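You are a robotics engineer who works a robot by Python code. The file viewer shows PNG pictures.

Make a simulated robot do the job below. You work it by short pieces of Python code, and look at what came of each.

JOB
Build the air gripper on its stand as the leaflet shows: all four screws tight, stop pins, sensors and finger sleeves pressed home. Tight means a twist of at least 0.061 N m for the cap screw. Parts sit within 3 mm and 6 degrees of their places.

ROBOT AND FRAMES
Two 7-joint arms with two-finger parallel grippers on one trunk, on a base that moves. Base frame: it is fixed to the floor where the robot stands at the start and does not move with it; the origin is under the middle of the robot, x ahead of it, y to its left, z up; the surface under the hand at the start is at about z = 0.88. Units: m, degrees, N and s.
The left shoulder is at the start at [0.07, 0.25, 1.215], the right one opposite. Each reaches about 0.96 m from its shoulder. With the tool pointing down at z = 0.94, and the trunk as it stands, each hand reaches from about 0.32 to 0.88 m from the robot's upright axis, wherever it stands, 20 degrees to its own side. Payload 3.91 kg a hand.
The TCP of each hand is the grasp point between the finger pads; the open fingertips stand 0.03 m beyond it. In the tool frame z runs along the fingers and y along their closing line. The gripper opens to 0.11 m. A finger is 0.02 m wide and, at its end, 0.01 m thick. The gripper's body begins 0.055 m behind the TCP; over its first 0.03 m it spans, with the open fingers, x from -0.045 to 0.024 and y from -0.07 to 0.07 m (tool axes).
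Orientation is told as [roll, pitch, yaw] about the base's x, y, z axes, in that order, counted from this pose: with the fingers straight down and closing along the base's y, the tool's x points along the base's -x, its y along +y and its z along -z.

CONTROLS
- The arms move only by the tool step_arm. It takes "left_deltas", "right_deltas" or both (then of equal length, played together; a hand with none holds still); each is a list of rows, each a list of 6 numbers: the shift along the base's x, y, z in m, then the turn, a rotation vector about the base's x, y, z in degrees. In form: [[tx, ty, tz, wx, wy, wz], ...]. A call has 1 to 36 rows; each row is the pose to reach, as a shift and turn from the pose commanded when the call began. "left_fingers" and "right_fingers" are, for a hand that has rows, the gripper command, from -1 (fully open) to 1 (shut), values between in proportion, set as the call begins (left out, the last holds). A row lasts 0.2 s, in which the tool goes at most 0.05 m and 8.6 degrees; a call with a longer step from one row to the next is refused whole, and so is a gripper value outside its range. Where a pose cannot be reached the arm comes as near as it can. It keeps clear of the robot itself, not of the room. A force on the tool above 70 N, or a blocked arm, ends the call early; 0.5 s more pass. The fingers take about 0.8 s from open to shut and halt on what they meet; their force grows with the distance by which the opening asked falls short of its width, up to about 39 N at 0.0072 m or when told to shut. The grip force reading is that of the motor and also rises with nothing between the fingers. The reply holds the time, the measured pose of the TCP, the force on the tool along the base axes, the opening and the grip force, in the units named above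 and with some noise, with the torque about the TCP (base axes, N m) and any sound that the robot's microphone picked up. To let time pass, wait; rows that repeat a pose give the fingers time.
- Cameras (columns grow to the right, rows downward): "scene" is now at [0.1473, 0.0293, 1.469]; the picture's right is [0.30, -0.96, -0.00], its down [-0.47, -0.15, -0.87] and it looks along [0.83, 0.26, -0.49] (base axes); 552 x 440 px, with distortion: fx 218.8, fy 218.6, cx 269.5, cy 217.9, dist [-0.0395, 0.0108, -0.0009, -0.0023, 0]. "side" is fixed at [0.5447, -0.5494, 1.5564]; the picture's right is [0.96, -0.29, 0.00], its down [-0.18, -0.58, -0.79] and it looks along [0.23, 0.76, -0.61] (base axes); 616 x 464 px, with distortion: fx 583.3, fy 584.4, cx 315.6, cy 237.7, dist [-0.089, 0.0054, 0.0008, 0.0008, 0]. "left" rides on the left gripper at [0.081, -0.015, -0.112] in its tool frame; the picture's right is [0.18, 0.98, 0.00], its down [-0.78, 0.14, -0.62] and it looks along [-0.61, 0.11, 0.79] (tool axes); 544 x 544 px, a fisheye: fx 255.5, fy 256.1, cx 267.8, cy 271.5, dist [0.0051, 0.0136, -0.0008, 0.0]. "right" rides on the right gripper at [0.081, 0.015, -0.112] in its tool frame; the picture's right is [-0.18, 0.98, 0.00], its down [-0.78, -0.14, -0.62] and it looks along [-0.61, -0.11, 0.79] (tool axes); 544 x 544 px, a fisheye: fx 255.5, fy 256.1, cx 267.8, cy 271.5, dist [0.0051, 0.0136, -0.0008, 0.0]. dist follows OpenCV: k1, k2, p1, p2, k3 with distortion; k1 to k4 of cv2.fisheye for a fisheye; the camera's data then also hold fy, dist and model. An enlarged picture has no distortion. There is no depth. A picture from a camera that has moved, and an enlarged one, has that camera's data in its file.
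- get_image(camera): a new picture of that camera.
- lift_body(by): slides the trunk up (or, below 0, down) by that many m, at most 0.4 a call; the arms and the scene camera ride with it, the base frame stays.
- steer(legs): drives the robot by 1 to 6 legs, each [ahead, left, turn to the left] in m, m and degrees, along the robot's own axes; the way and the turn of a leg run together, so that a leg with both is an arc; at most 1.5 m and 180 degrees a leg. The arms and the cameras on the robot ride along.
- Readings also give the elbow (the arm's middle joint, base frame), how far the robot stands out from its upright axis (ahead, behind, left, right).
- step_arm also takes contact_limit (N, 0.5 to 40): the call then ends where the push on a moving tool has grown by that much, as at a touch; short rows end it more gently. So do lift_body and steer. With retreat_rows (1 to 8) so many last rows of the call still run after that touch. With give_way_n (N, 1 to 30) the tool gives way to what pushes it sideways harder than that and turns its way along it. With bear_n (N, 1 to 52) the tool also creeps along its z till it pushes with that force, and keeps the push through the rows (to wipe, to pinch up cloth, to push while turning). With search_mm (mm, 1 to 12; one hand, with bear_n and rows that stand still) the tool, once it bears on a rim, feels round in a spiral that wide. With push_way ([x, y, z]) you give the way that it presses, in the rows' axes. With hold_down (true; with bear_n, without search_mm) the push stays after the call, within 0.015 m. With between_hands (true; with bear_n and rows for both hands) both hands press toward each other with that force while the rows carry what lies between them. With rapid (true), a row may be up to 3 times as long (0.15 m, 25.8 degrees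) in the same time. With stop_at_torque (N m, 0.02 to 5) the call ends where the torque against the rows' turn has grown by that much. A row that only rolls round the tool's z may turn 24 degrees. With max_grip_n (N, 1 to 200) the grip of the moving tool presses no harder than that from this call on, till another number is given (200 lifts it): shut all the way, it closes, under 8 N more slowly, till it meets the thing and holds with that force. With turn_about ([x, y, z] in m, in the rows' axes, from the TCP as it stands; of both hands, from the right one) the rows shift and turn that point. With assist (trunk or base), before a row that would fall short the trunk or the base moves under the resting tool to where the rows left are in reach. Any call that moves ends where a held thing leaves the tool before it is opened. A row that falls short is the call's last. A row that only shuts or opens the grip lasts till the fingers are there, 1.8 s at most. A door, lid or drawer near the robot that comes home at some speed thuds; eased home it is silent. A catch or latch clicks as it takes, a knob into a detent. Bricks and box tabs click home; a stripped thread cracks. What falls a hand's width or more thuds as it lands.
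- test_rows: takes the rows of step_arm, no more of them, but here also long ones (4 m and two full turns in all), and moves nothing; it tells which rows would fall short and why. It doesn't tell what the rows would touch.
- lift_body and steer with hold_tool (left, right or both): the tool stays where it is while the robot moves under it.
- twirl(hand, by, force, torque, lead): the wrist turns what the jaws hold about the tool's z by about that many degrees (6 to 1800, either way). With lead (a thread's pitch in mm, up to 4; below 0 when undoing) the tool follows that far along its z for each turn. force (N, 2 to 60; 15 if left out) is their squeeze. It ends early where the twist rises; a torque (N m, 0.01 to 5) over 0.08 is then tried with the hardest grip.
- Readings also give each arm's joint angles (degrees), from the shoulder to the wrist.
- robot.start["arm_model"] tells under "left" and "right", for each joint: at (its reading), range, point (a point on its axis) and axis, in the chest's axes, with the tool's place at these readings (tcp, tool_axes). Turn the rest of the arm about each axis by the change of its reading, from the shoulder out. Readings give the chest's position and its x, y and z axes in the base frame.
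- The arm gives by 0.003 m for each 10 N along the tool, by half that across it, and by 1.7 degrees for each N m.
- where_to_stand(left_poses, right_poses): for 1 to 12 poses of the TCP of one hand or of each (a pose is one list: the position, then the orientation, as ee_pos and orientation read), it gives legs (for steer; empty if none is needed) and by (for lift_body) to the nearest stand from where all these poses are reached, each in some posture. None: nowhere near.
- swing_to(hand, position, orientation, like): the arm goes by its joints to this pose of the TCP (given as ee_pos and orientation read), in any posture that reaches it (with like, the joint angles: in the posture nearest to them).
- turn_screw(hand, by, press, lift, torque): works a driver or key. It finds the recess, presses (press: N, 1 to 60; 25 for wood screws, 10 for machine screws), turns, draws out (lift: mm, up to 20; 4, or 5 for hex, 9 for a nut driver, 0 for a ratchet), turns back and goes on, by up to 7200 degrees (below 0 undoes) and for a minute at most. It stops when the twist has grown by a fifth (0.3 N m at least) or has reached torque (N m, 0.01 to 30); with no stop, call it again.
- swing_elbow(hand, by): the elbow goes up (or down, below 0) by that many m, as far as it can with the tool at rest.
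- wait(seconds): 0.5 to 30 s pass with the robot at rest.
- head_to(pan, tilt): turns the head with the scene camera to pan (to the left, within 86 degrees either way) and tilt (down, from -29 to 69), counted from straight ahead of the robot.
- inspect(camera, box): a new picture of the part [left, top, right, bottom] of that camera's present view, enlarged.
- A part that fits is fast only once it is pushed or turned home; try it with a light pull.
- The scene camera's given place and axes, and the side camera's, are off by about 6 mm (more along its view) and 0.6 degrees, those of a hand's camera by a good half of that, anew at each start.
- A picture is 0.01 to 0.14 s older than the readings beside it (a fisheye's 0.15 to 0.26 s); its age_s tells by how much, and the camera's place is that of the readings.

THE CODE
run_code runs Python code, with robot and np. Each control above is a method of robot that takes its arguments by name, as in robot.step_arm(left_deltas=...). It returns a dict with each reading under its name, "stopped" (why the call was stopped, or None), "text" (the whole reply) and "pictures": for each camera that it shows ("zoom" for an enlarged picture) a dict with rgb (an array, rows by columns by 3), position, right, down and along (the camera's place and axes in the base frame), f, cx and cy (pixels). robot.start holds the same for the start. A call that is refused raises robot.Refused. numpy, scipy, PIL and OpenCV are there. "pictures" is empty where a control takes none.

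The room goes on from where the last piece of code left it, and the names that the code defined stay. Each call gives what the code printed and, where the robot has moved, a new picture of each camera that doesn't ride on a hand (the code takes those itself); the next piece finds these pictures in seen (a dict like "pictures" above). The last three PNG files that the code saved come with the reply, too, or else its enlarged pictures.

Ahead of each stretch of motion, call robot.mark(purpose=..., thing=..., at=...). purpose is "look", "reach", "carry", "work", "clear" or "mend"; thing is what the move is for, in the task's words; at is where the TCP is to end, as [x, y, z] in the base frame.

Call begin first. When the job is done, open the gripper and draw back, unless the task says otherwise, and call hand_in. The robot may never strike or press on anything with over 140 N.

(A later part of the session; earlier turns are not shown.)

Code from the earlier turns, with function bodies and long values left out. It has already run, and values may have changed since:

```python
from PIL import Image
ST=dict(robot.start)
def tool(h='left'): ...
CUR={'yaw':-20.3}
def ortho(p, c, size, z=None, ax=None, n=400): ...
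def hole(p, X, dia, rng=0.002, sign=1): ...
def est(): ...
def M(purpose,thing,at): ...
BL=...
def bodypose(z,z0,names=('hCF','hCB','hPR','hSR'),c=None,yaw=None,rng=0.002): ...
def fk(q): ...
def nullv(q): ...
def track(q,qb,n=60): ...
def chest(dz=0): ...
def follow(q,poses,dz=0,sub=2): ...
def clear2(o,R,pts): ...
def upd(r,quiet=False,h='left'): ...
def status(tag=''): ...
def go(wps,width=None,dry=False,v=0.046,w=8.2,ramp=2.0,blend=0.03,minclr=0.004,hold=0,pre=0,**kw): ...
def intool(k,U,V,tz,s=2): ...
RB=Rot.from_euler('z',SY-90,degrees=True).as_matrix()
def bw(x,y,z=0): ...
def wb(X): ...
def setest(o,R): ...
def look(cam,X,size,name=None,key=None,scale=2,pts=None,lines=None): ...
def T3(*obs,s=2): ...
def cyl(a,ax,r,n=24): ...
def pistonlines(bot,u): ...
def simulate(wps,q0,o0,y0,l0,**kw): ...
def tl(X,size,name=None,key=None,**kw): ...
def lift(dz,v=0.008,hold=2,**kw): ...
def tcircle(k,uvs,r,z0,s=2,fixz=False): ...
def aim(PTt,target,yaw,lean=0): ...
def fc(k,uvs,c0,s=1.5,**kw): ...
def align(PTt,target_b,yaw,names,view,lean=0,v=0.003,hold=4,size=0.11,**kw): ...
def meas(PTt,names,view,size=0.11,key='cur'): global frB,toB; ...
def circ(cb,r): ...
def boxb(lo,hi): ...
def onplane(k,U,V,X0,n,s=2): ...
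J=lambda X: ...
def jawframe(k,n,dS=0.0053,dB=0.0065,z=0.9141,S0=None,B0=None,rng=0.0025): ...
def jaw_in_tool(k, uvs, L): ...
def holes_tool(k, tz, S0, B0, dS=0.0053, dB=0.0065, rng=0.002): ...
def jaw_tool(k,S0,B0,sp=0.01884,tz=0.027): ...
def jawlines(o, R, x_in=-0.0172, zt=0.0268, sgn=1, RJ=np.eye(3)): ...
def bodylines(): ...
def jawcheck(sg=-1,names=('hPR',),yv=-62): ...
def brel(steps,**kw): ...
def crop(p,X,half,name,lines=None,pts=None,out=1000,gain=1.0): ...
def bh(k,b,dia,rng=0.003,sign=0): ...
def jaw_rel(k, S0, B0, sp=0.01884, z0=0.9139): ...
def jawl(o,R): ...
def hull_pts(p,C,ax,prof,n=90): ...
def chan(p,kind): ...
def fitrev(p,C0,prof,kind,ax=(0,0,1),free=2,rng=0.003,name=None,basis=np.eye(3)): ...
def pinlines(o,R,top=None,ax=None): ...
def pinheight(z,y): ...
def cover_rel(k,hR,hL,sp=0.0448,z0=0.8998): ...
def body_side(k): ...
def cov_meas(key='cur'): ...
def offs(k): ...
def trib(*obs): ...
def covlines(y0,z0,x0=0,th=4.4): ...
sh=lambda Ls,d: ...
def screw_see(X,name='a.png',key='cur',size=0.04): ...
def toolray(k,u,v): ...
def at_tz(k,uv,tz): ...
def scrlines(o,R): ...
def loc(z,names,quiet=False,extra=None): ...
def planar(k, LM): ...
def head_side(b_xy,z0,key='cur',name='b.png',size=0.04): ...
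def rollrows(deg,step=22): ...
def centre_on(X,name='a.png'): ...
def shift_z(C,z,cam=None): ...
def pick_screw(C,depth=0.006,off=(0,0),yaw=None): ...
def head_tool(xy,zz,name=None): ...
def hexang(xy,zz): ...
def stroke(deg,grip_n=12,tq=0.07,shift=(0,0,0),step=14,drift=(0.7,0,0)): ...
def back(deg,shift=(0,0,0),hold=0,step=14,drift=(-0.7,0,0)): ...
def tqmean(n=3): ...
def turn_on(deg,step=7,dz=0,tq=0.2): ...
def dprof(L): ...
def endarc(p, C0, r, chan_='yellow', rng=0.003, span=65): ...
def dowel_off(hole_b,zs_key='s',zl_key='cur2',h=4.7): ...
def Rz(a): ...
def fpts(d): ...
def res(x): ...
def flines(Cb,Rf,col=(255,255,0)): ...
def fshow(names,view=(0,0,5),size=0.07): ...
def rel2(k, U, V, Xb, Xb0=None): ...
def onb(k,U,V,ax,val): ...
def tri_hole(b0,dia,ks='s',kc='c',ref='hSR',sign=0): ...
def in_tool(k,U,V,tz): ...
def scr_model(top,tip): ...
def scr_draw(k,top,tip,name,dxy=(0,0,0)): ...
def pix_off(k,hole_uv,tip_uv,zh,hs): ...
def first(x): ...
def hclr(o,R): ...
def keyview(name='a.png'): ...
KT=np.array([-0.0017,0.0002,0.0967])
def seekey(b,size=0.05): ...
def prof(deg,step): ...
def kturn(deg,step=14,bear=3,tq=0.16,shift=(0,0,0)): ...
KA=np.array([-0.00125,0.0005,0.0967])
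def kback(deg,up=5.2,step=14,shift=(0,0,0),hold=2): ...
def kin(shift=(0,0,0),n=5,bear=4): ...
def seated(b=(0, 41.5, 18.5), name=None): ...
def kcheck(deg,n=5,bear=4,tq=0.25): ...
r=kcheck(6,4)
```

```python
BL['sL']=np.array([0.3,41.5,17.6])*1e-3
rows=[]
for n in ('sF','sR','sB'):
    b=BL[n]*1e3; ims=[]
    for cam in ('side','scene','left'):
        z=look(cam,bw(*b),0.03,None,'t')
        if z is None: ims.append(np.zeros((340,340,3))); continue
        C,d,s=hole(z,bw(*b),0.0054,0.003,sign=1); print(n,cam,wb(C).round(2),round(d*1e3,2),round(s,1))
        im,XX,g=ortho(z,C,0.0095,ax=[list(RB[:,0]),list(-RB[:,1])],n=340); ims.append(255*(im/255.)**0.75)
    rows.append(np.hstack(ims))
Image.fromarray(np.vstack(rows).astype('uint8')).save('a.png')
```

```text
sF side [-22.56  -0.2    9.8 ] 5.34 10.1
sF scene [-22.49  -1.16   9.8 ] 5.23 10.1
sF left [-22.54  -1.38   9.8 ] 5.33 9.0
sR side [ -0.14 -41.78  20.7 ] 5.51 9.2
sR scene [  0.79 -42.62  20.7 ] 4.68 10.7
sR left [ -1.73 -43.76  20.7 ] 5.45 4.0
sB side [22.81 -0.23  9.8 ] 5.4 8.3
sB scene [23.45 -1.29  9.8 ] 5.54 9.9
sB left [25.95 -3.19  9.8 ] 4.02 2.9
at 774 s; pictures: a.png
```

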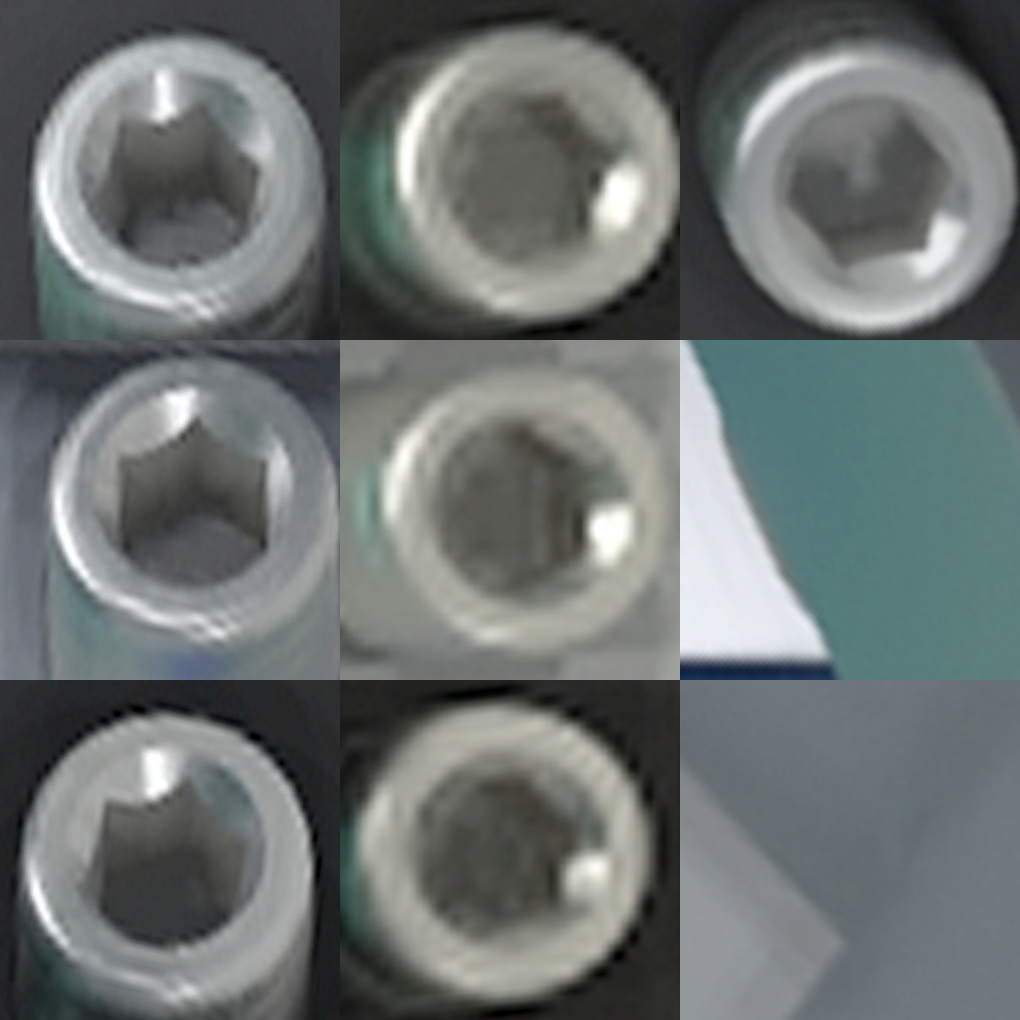

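```python
def ktravel(tip0,wps,v=6.0,w=8.2,blend=6.0,hold=3,dry=False,relax=3):
    # tip0: tip now (body mm); wps: (x,y,z,yaw) of the tip; rows shift and turn the tip itself
    o,R=tool(); y0=CUR['yaw']
    Q=[np.r_[tip0,y0]]+[np.array(q,float) for q in wps]
    pts=[Q[0]]
    for i in range(1,len(Q)-1):
        a,b,c=Q[i-1:i+2]; la=np.linalg.norm((b-a)[:3]); lc=np.linalg.norm((c-b)[:3]); bl=blend[i-1] if np.ndim(blend) else blend
        p0=b+(a-b)*min(.5,bl/la); p1=b+(c-b)*min(.5,bl/lc); pts+=[(1-t)**2*p0+2*t*(1-t)*b+t*t*p1 for t in np.linspace(0,1,15)]
    pts=np.array(pts+[Q[-1]]); s=np.r_[0,np.cumsum([max(np.linalg.norm(d[:3])/v,abs(d[3])/w)+1e-9 for d in np.diff(pts,axis=0)])]; S=s[-1]
    N=int(np.ceil(S+2)); t=np.arange(N)+.5; vel=np.minimum(1,np.minimum(t,N-t)/2.); u=np.cumsum(vel)/vel.sum()*S
    q=np.array([np.interp(u,s,pts[:,j]) for j in range(4)]).T
    rows=[list(map(float,np.r_[RB@(a[:3]-Q[0][:3])*1e-3,0,0,a[3]-y0])) for a in q]
    print('rows',len(rows))
    if dry: print(q.round(1)); return
    nh=min(hold,36-len(rows)); rows+=[rows[-1]]*nh
    r=upd(robot.step_arm(left_deltas=rows,turn_about=list(map(float,R@KA)))); CUR['yaw']=q[-1,3]
    if nh<hold: upd(robot.wait(seconds=0.5),True)
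    status(); return r
z=look('scene',bw(0,41.5,17.6),0.05,None,'c')
print(bh('c',(1.0,40.3,17.4),0.008,sign=0),bh('c',(-21.7,40.7,0),0.0065,sign=1))
ktravel((0.7,41.7,15.0),[(0.7,41.7,23,-47),(-21,38,24,0),(-22.4,4,19,62),(-22.5,0.1,13.3,67.6)],blend=[1.5,10,3],dry=True)
```

```text
(array([ 1.38, 40.62, 17.4 ]), np.float64(8.06), np.float64(5.7)) (array([-21.61,  40.77,   0.  ]), np.float64(6.55), np.float64(10.9))
rows 18
[[  0.7  41.7  16.5 -50.3]
 [  0.7  41.7  20.8 -48.1]
 [ -2.   41.2  23.1 -41.1]
 [ -5.7  40.6  23.3 -33.1]
 [ -9.4  40.   23.5 -25.2]
 [-13.   39.3  23.6 -17.2]
 [-16.1  38.   23.6  -9.2]
 [-18.5  36.1  23.5  -1.3]
 [-20.3  33.4  23.3   6.7]
 [-21.2  29.9  22.8  14.7]
 [-21.5  25.6  22.2  22.7]
 [-21.7  21.2  21.5  30.6]
 [-21.9  16.8  20.9  38.6]
 [-22.1  12.5  20.2  46.6]
 [-22.2   8.1  19.6  54.5]
 [-22.4   3.6  18.   62.5]
 [-22.5   0.9  14.5  66.4]
 [-22.5   0.1  13.3  67.6]]
at 774 s; pictures: 1833_zoom.png
```

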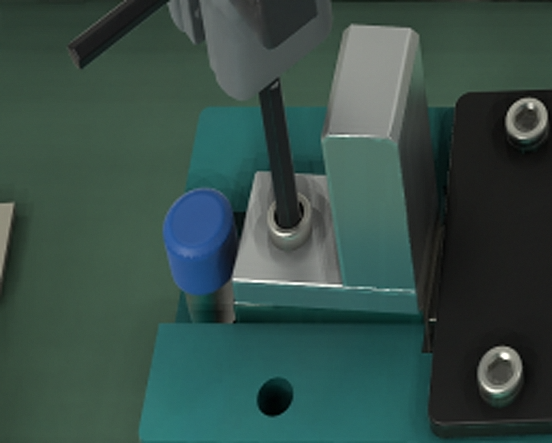

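```python
def krelax(deg=5):
    o,R=tool(); y0=CUR['yaw']
    upd(robot.step_arm(left_deltas=[[0,0,0.0003,0,0,deg]],turn_about=list(map(float,R@KA)))); CUR['yaw']=y0+deg
M('carry','hex key',aim(KT,bw(-22.5,0.1,13.3),67.6))
krelax(5)
ktravel((0.7,41.7,15.0),[(0.7,41.7,23,-45),(-21,38,24,0),(-22.4,4,19,62),(-22.5,0.1,13.8,67.6)],blend=[1.5,10,3])
seekey((-22.5,0.1,9.8),0.035)
```

```text
t 774.5  | pos [0.5709 0.0571 1.0937] F [-0.5, -1.5, 3.7] mean None T [-0.06, 0.04, 0.02] w 0.0035 g 39.0
rows 18
t 778.8  | pos [0.5469 0.0153 1.0915] F [0.4, -0.4, 0.2] mean [-0.18, -0.15, -0.06] T [0.01, -0.03, -0.03] w 0.0035 g 39.3
  tool [0.546  0.0148 1.0903] tipz 1.0603 yaw 67.52 lean -0.22 side 0.11 clr [0.106 0.085 0.341] J [  79   51  -95  129 -104   84  -13]
tip [-23.16  -0.39  14.24]
at 779 s; pictures: scene, side, a.png, b.png, c.png
```

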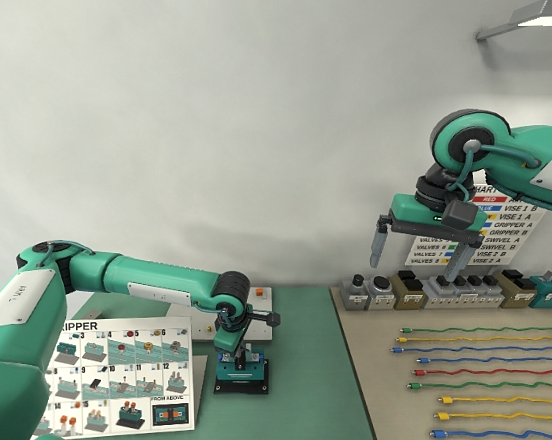

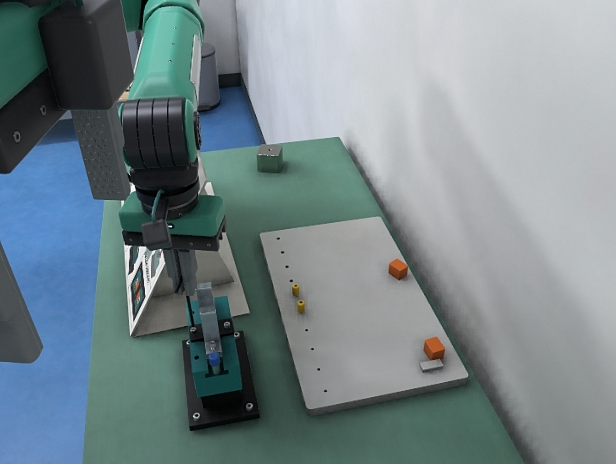

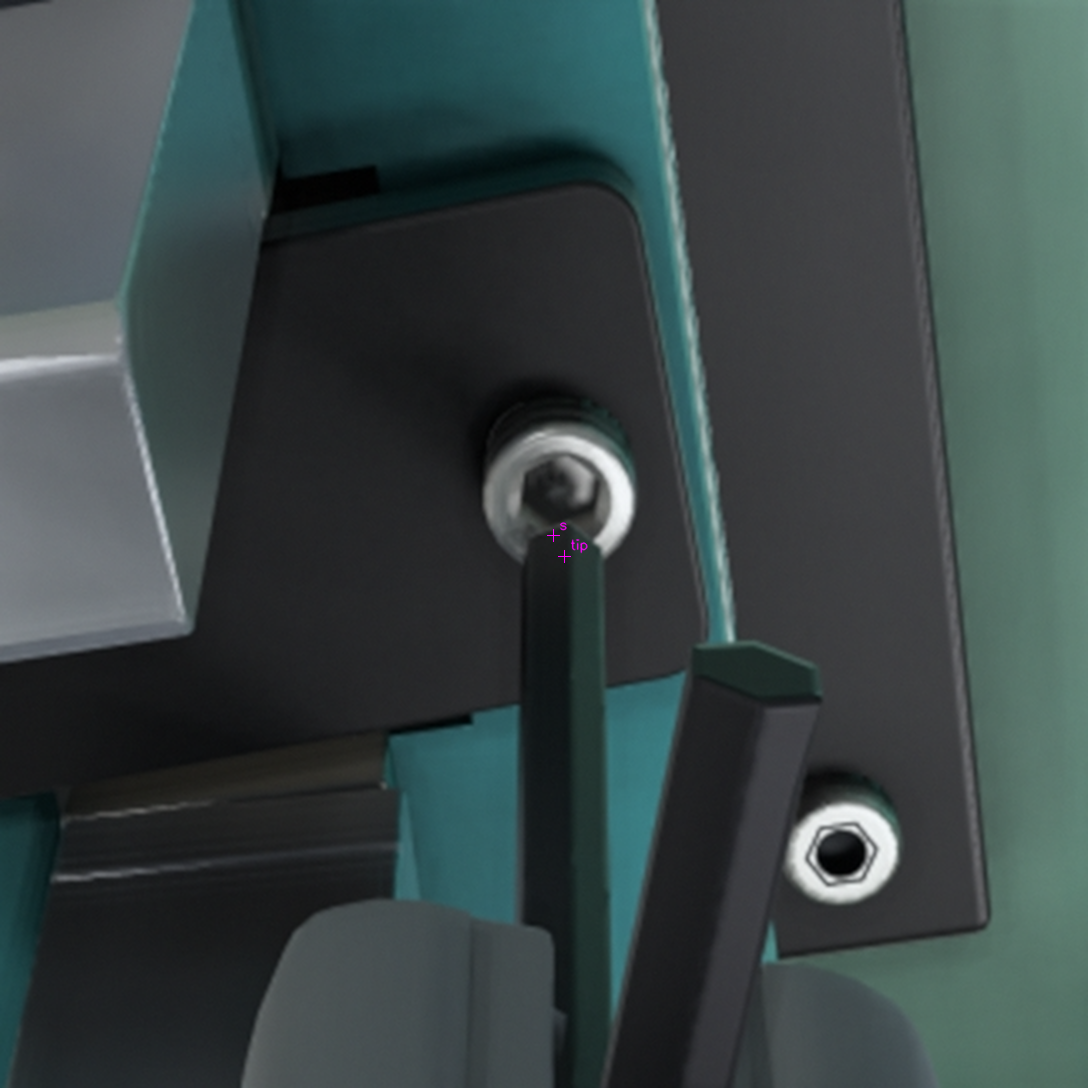

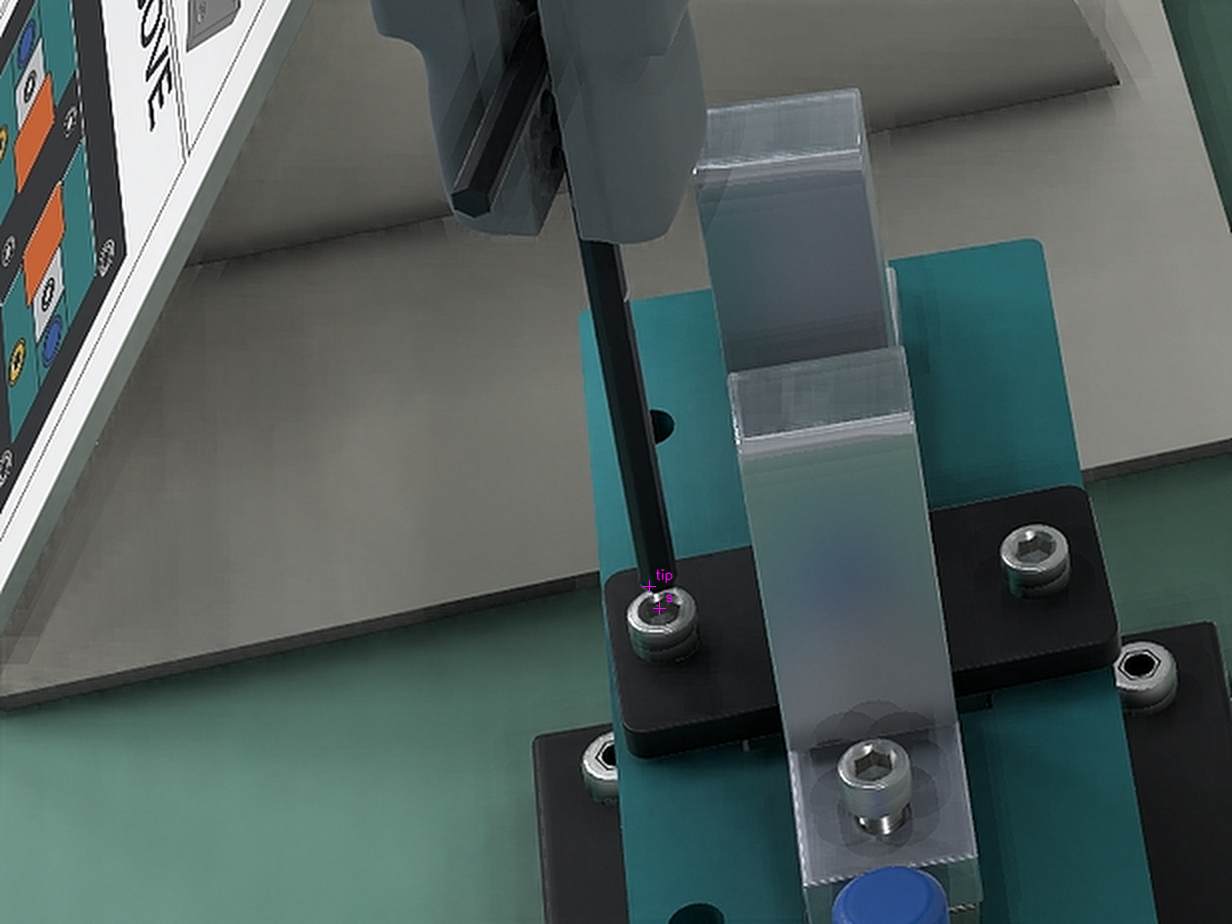

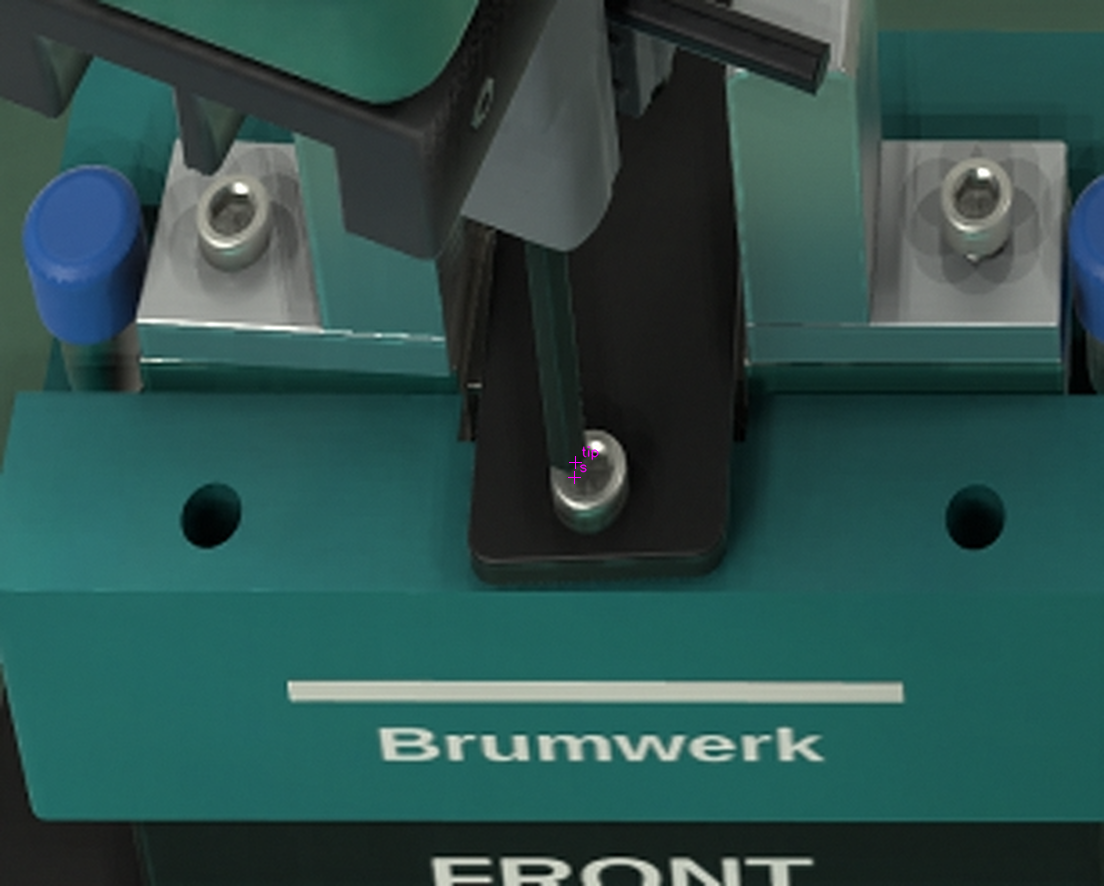

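```python
def koff(zh,**obs):
    A=[];b=[]
    for k,(h,t) in obs.items():
        r=pix_off(k,h,t,zh,[0,4]); p0=r[0][1]; d=(r[1][1]-p0)/4
        A+=[[1,0,-d[0]],[0,1,-d[1]]]; b+=list(p0)
    x=np.linalg.lstsq(np.array(A),np.array(b),rcond=None)[0]; print('tip - socket',x.round(2),'res',(np.array(A)@x-b).round(2)); return x
x=koff(9.8,cur=((560,498),(564,556)),c=((590,471),(568,451)),s=((662,610),(659,581)))
```

```text
tip - socket [0.27 2.1  2.98] res [ 0.16  0.05 -0.28 -0.19  0.12  0.13]
at 779 s; pictures: none, as the robot has not moved
```

```python
M('work','front cover screw',aim(KT,bw(-22.5,0.1,7.2),67.6))
d=np.array([-0.27,-2.1,-1.2])
upd(robot.step_arm(left_deltas=[list(map(float,RB@d*1e-3))+[0.]*3]*2),True)
kin()
seekey((-22.5,0.1,9.8),0.035)
```

```text
t 780.5  | pos [0.5461 0.0127 1.0855] F [0.3, 0.7, 0.7] mean [0.14, 0.65, 0.98] T [0.08, 0.06, -0.01] w 0.0035 g 38.7
  tool [0.5457 0.013  1.0854] tipz 1.0554 yaw 67.54 lean -0.08 side 0.20 clr [0.102 0.086 0.341] J [  78   50  -95  129 -105   84  -12]
sank [ 0.4 -0.4 -5.4]
tip [-23.43  -1.91   9.26]
at 781 s; pictures: scene, side, a.png, b.png, c.png
```

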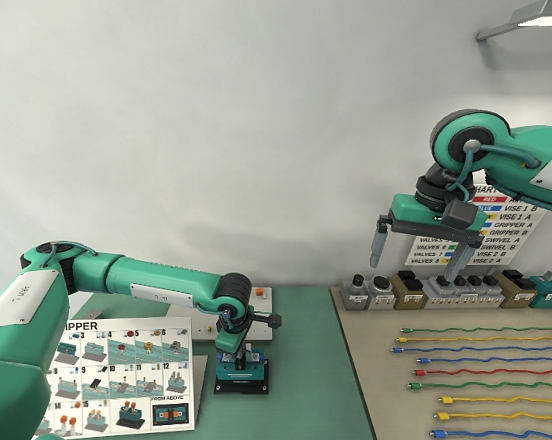

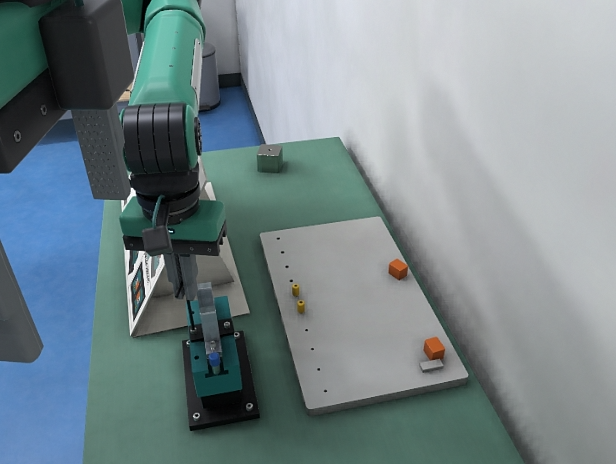

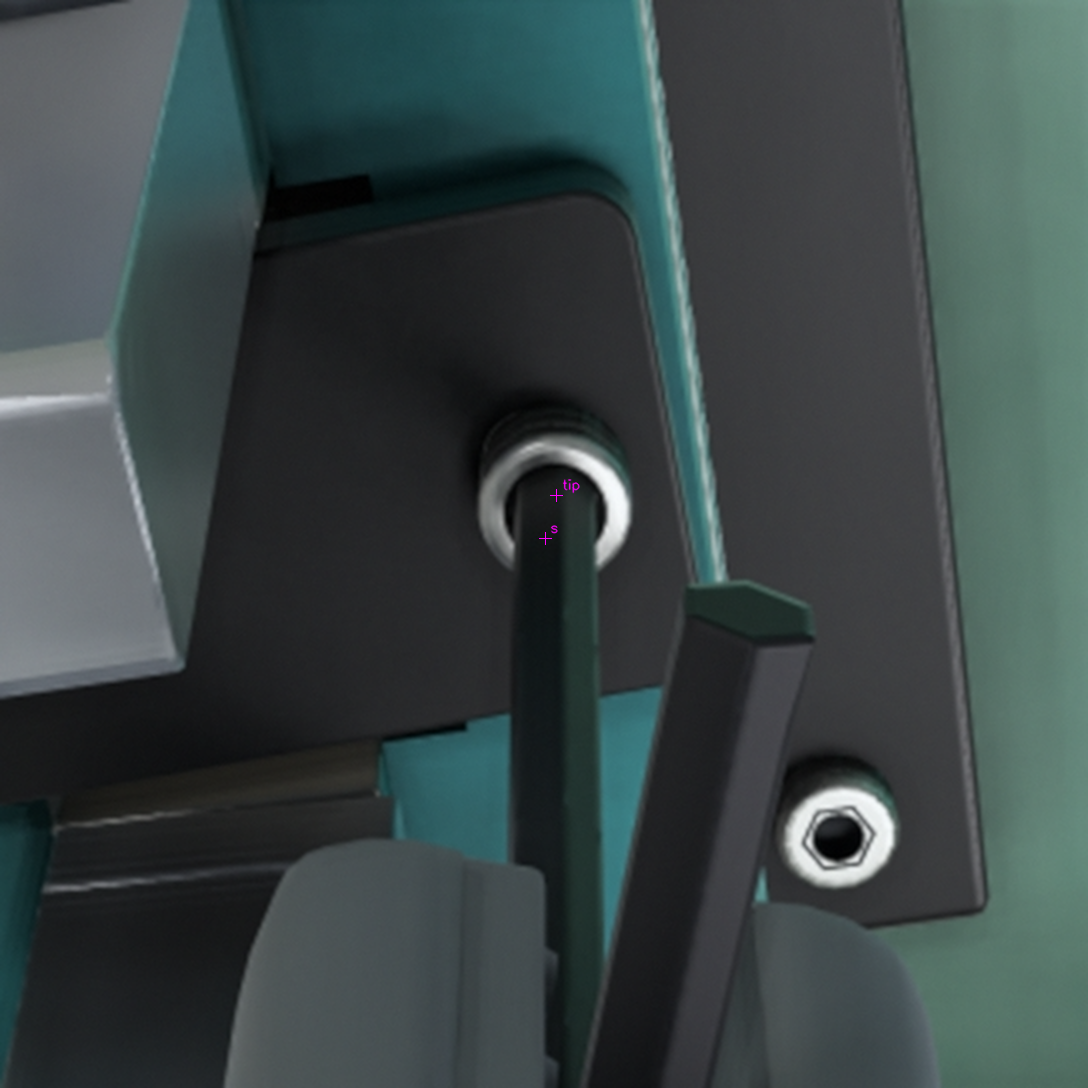

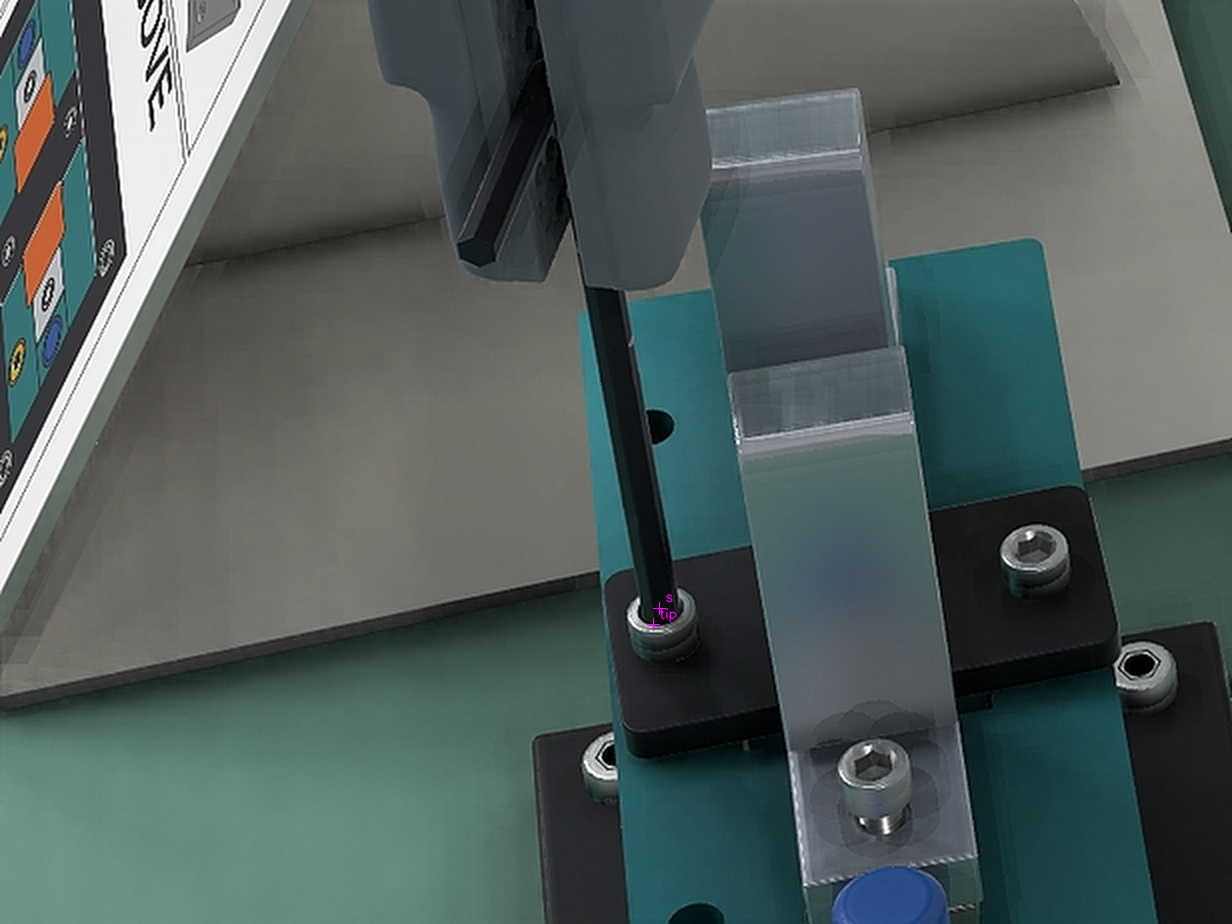

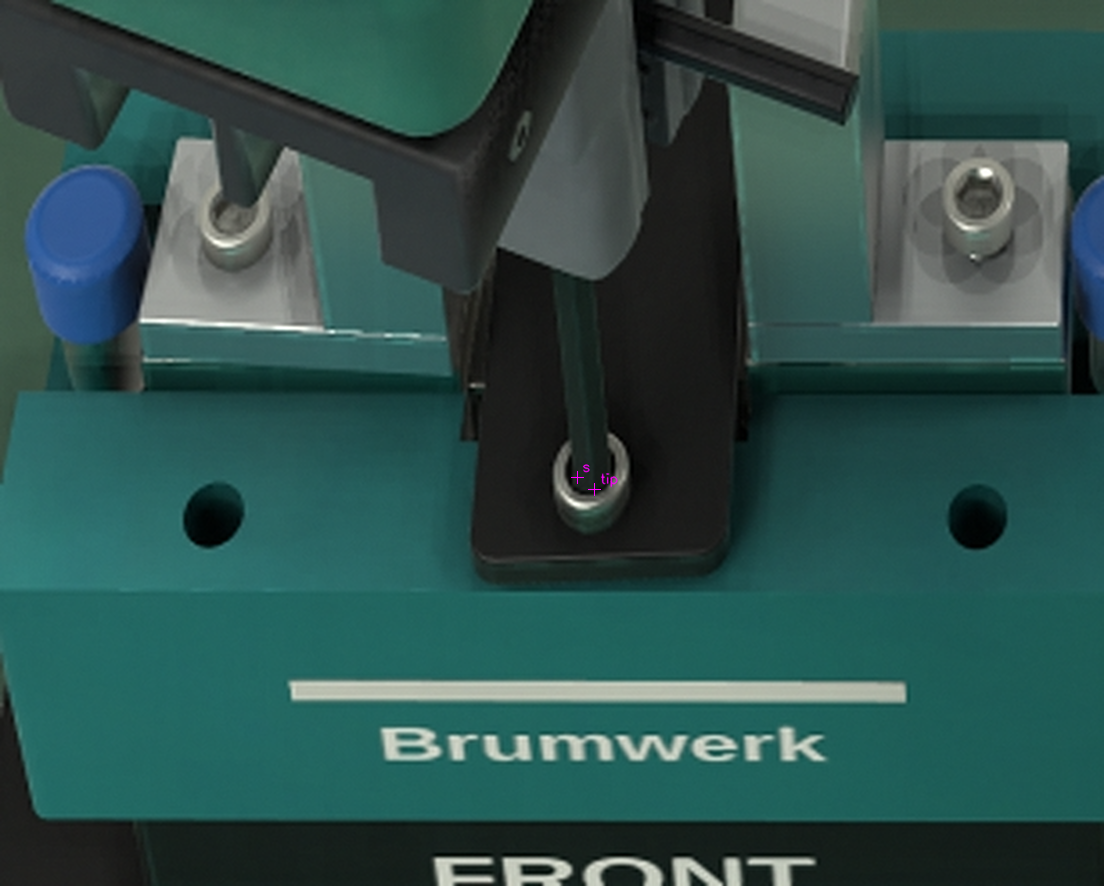

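```python
r=kcheck(14,6,tq=0.22)
```

```text
t 782.1  | pos [0.5455 0.0131 1.0858] F [1.6, 2.4, 4.8] mean None T [0.1, -0.01, 0.16] w 0.0035 g 38.8
  tool [0.5456 0.0124 1.0852] tipz 1.0552 yaw 53.90 lean 0.12 side -0.02 clr [0.102 0.083 0.343] J [  78   50  -96  129 -105   84  -26]
at 782 s; pictures: scene, side
```

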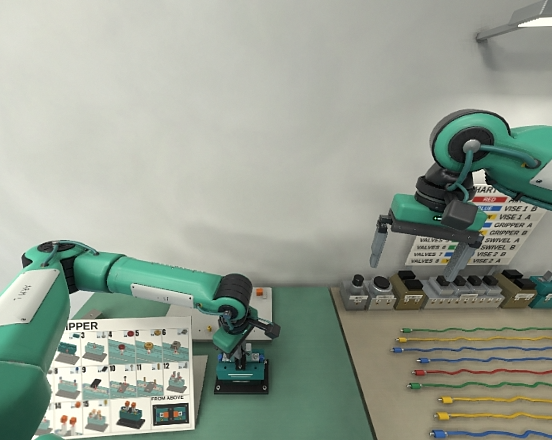

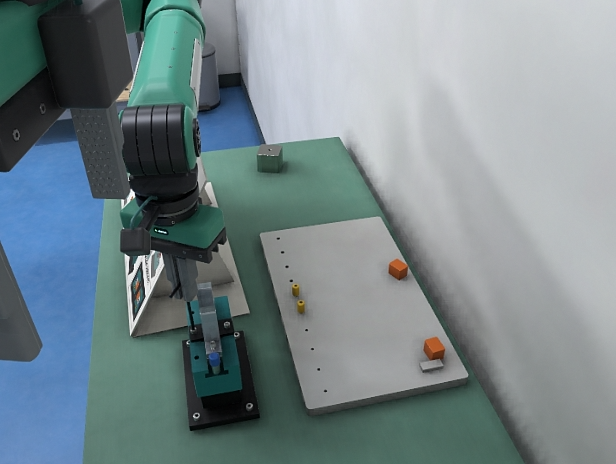

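```python
M('carry','hex key',aim(KT,bw(0.3,-41.5,24.5),206.1))
krelax(7)
ktravel((-22.5,-0.2,7.2),[(-22.5,-0.2,15,61),(-21,-38,26,150),(-3,-42,26.5,200),(0.3,-42,25,206.1)],blend=[1.5,10,2],hold=1)
print(ST['left_elbow'])
r=upd(robot.swing_elbow(hand='left',by=0.13)); status(); print(ST['left_elbow'])
seekey((0.3,-41.5,20.7),0.035)
```

```text
t 782.7  | pos [0.5459 0.0129 1.0858] F [-0.3, 0.5, 2.3] mean None T [0.03, -0.01, 0.0] w 0.0035 g 39.4
rows 21
t 787.2  | pos [ 0.5663 -0.0269  1.1015] F [0.1, 0.0, -0.6] mean None T [-0.01, 0.01, 0.01] w 0.0035 g 39.2
  tool [ 0.5698 -0.0289  1.1009] tipz 1.0709 yaw 205.68 lean 0.07 side 0.02 clr [0.08  0.102 0.28 ] J [  72   44  -83  123 -104   92  124]
[0.5952, 0.3412, 1.2841]
t 788.7  | pos [ 0.5665 -0.0268  1.1019] F [-0.8, 0.1, -0.1] mean None T [-0.01, 0.01, 0.01] w 0.0035 g 38.8
  tool [ 0.57   -0.0287  1.1013] tipz 1.0713 yaw 205.54 lean 0.03 side 0.03 clr [0.144 0.102 0.28 ] J [  98   41 -114  123  -95   71  128]
[0.6172, 0.3234, 1.4173]
tip [  1.92 -44.81  25.17]
at 789 s; pictures: scene, side, a.png, b.png, c.png
```

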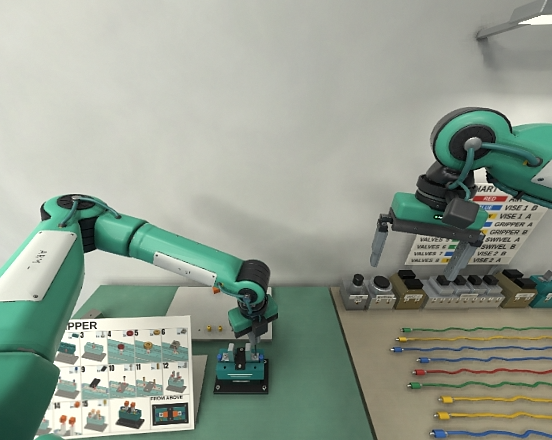

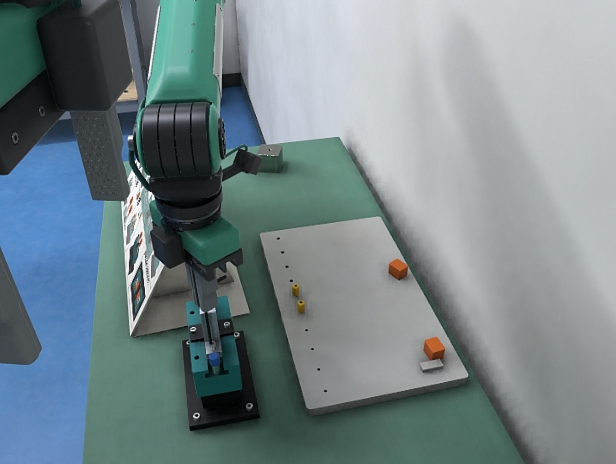

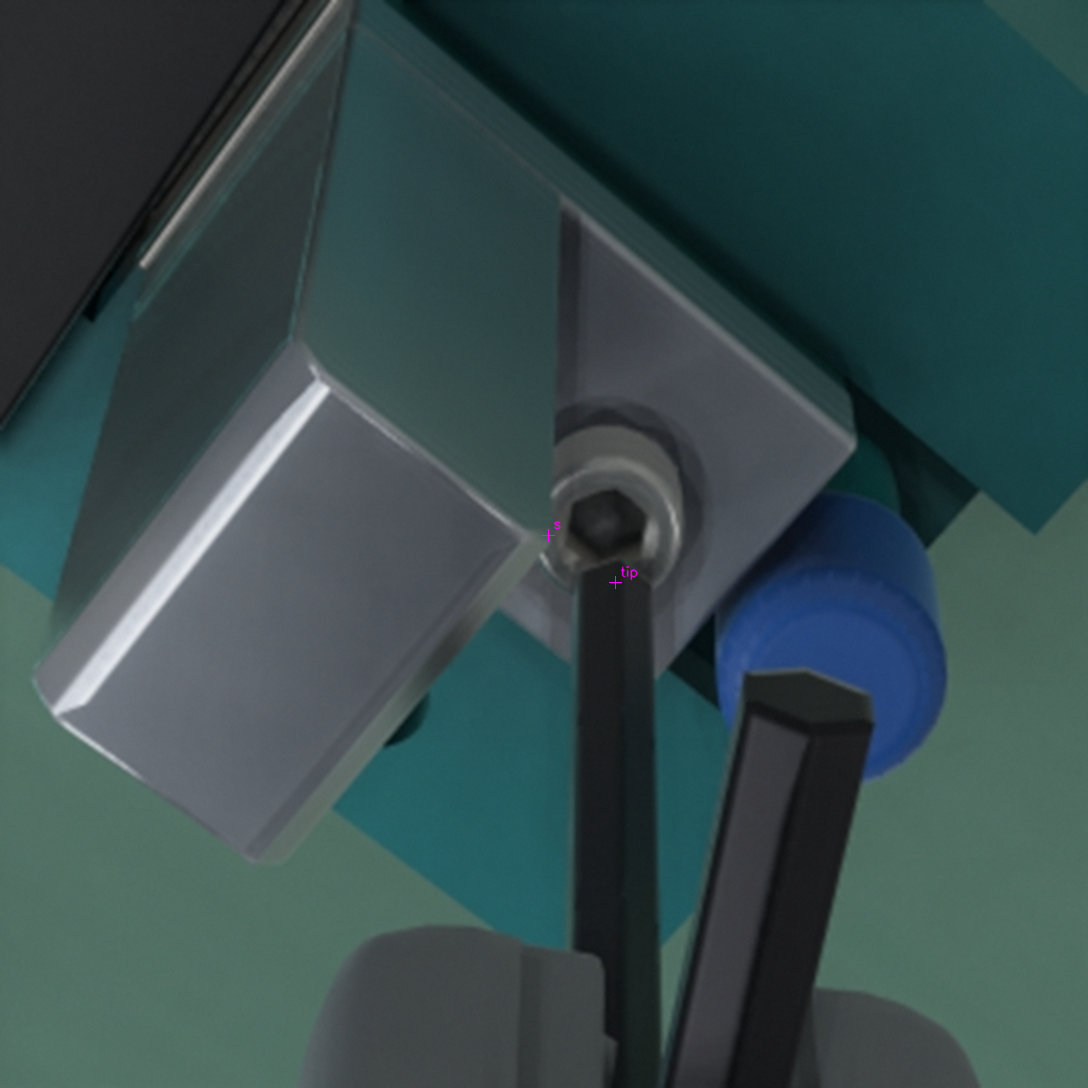

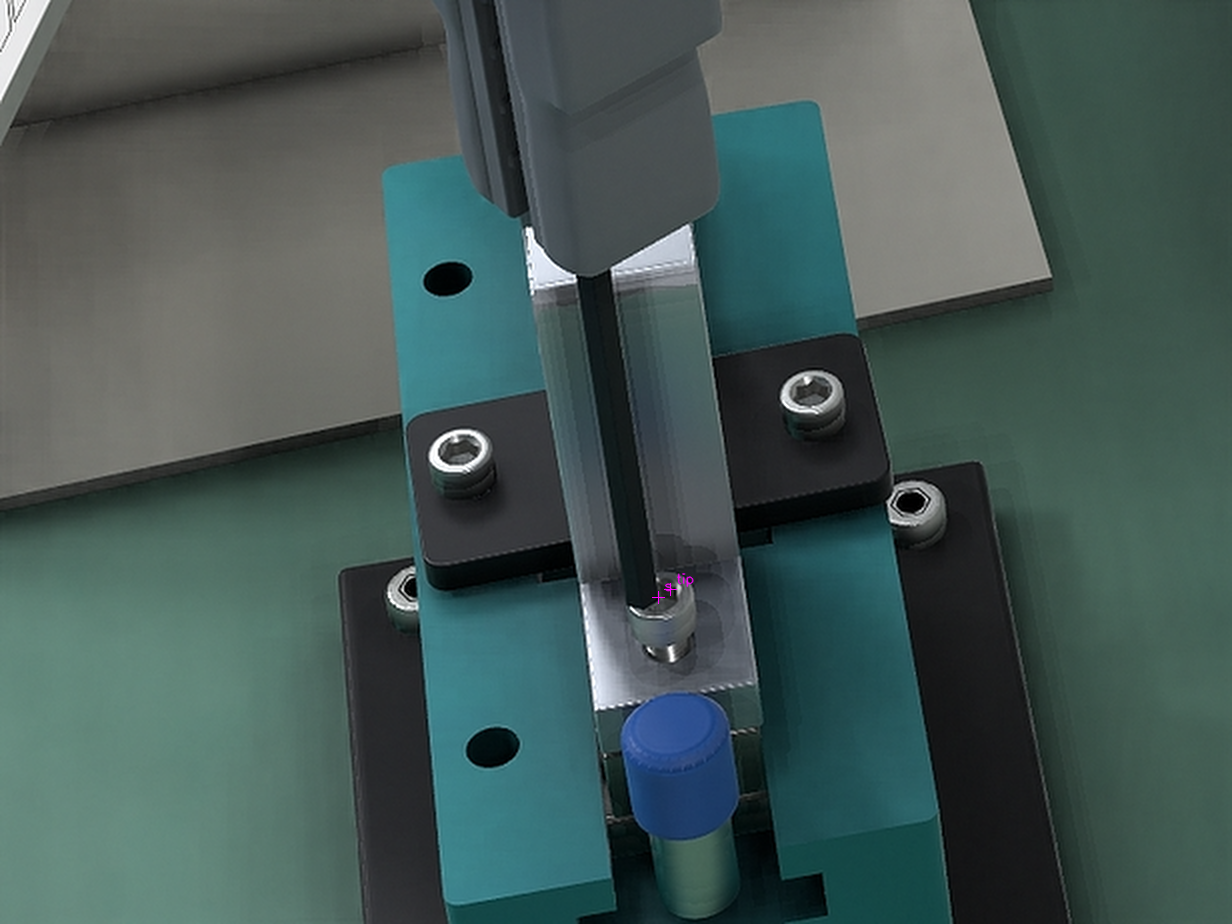

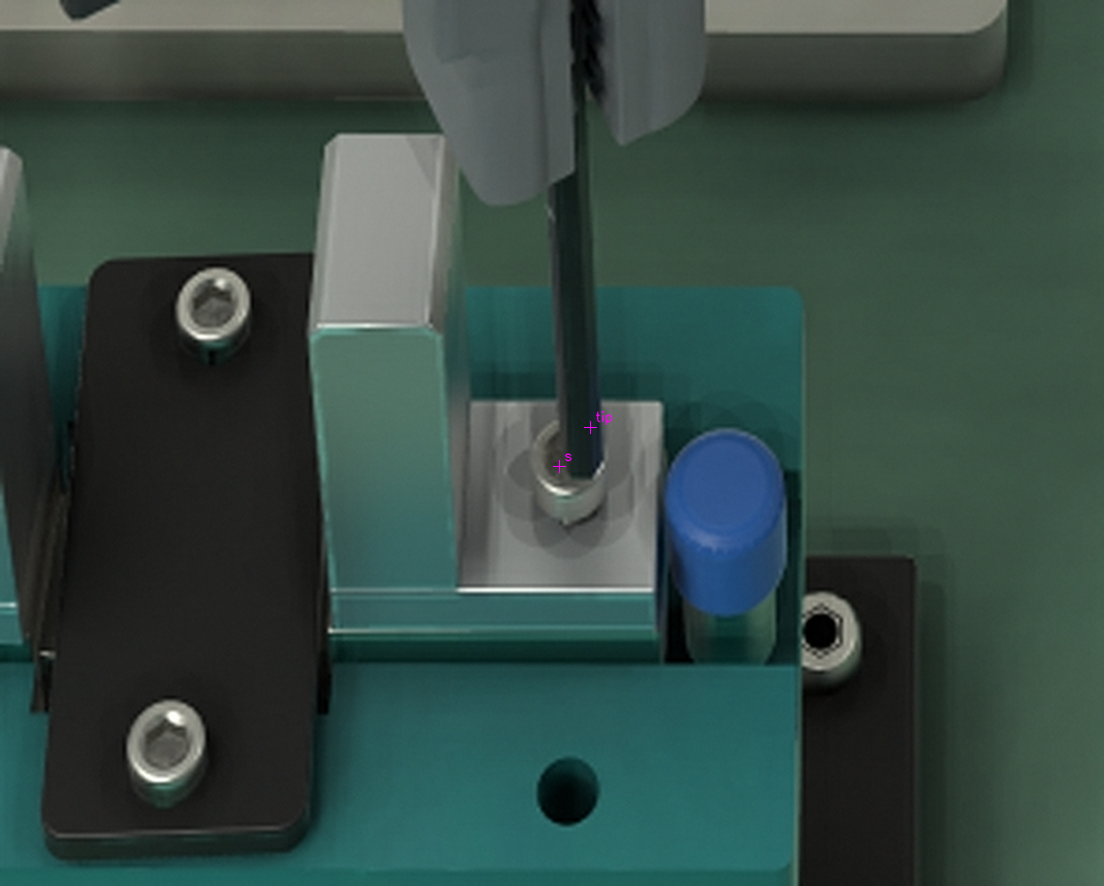

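```python
x=koff(20.7,cur=((607,538),(614,590)),c=((568,460),(584,461)),s=((662,596),(643,595)))
```

```text
tip - socket [-1.61 -1.65  2.45] res [-0.38 -0.15 -0.21  0.2   0.58 -0.04]
at 789 s; pictures: none, as the robot has not moved
```

```python
M('work','right finger screw',aim(KT,bw(0.3,-41.5,18.1),206.1))
d=np.array([1.5,1.65,-0.6])
upd(robot.step_arm(left_deltas=[list(map(float,RB@d*1e-3))+[0.]*3]*3),True)
seekey((0.3,-41.5,20.7),0.035)
```

```text
tip [  2.63 -42.67  23.74]
at 790 s; pictures: scene, side, a.png, b.png, c.png
```

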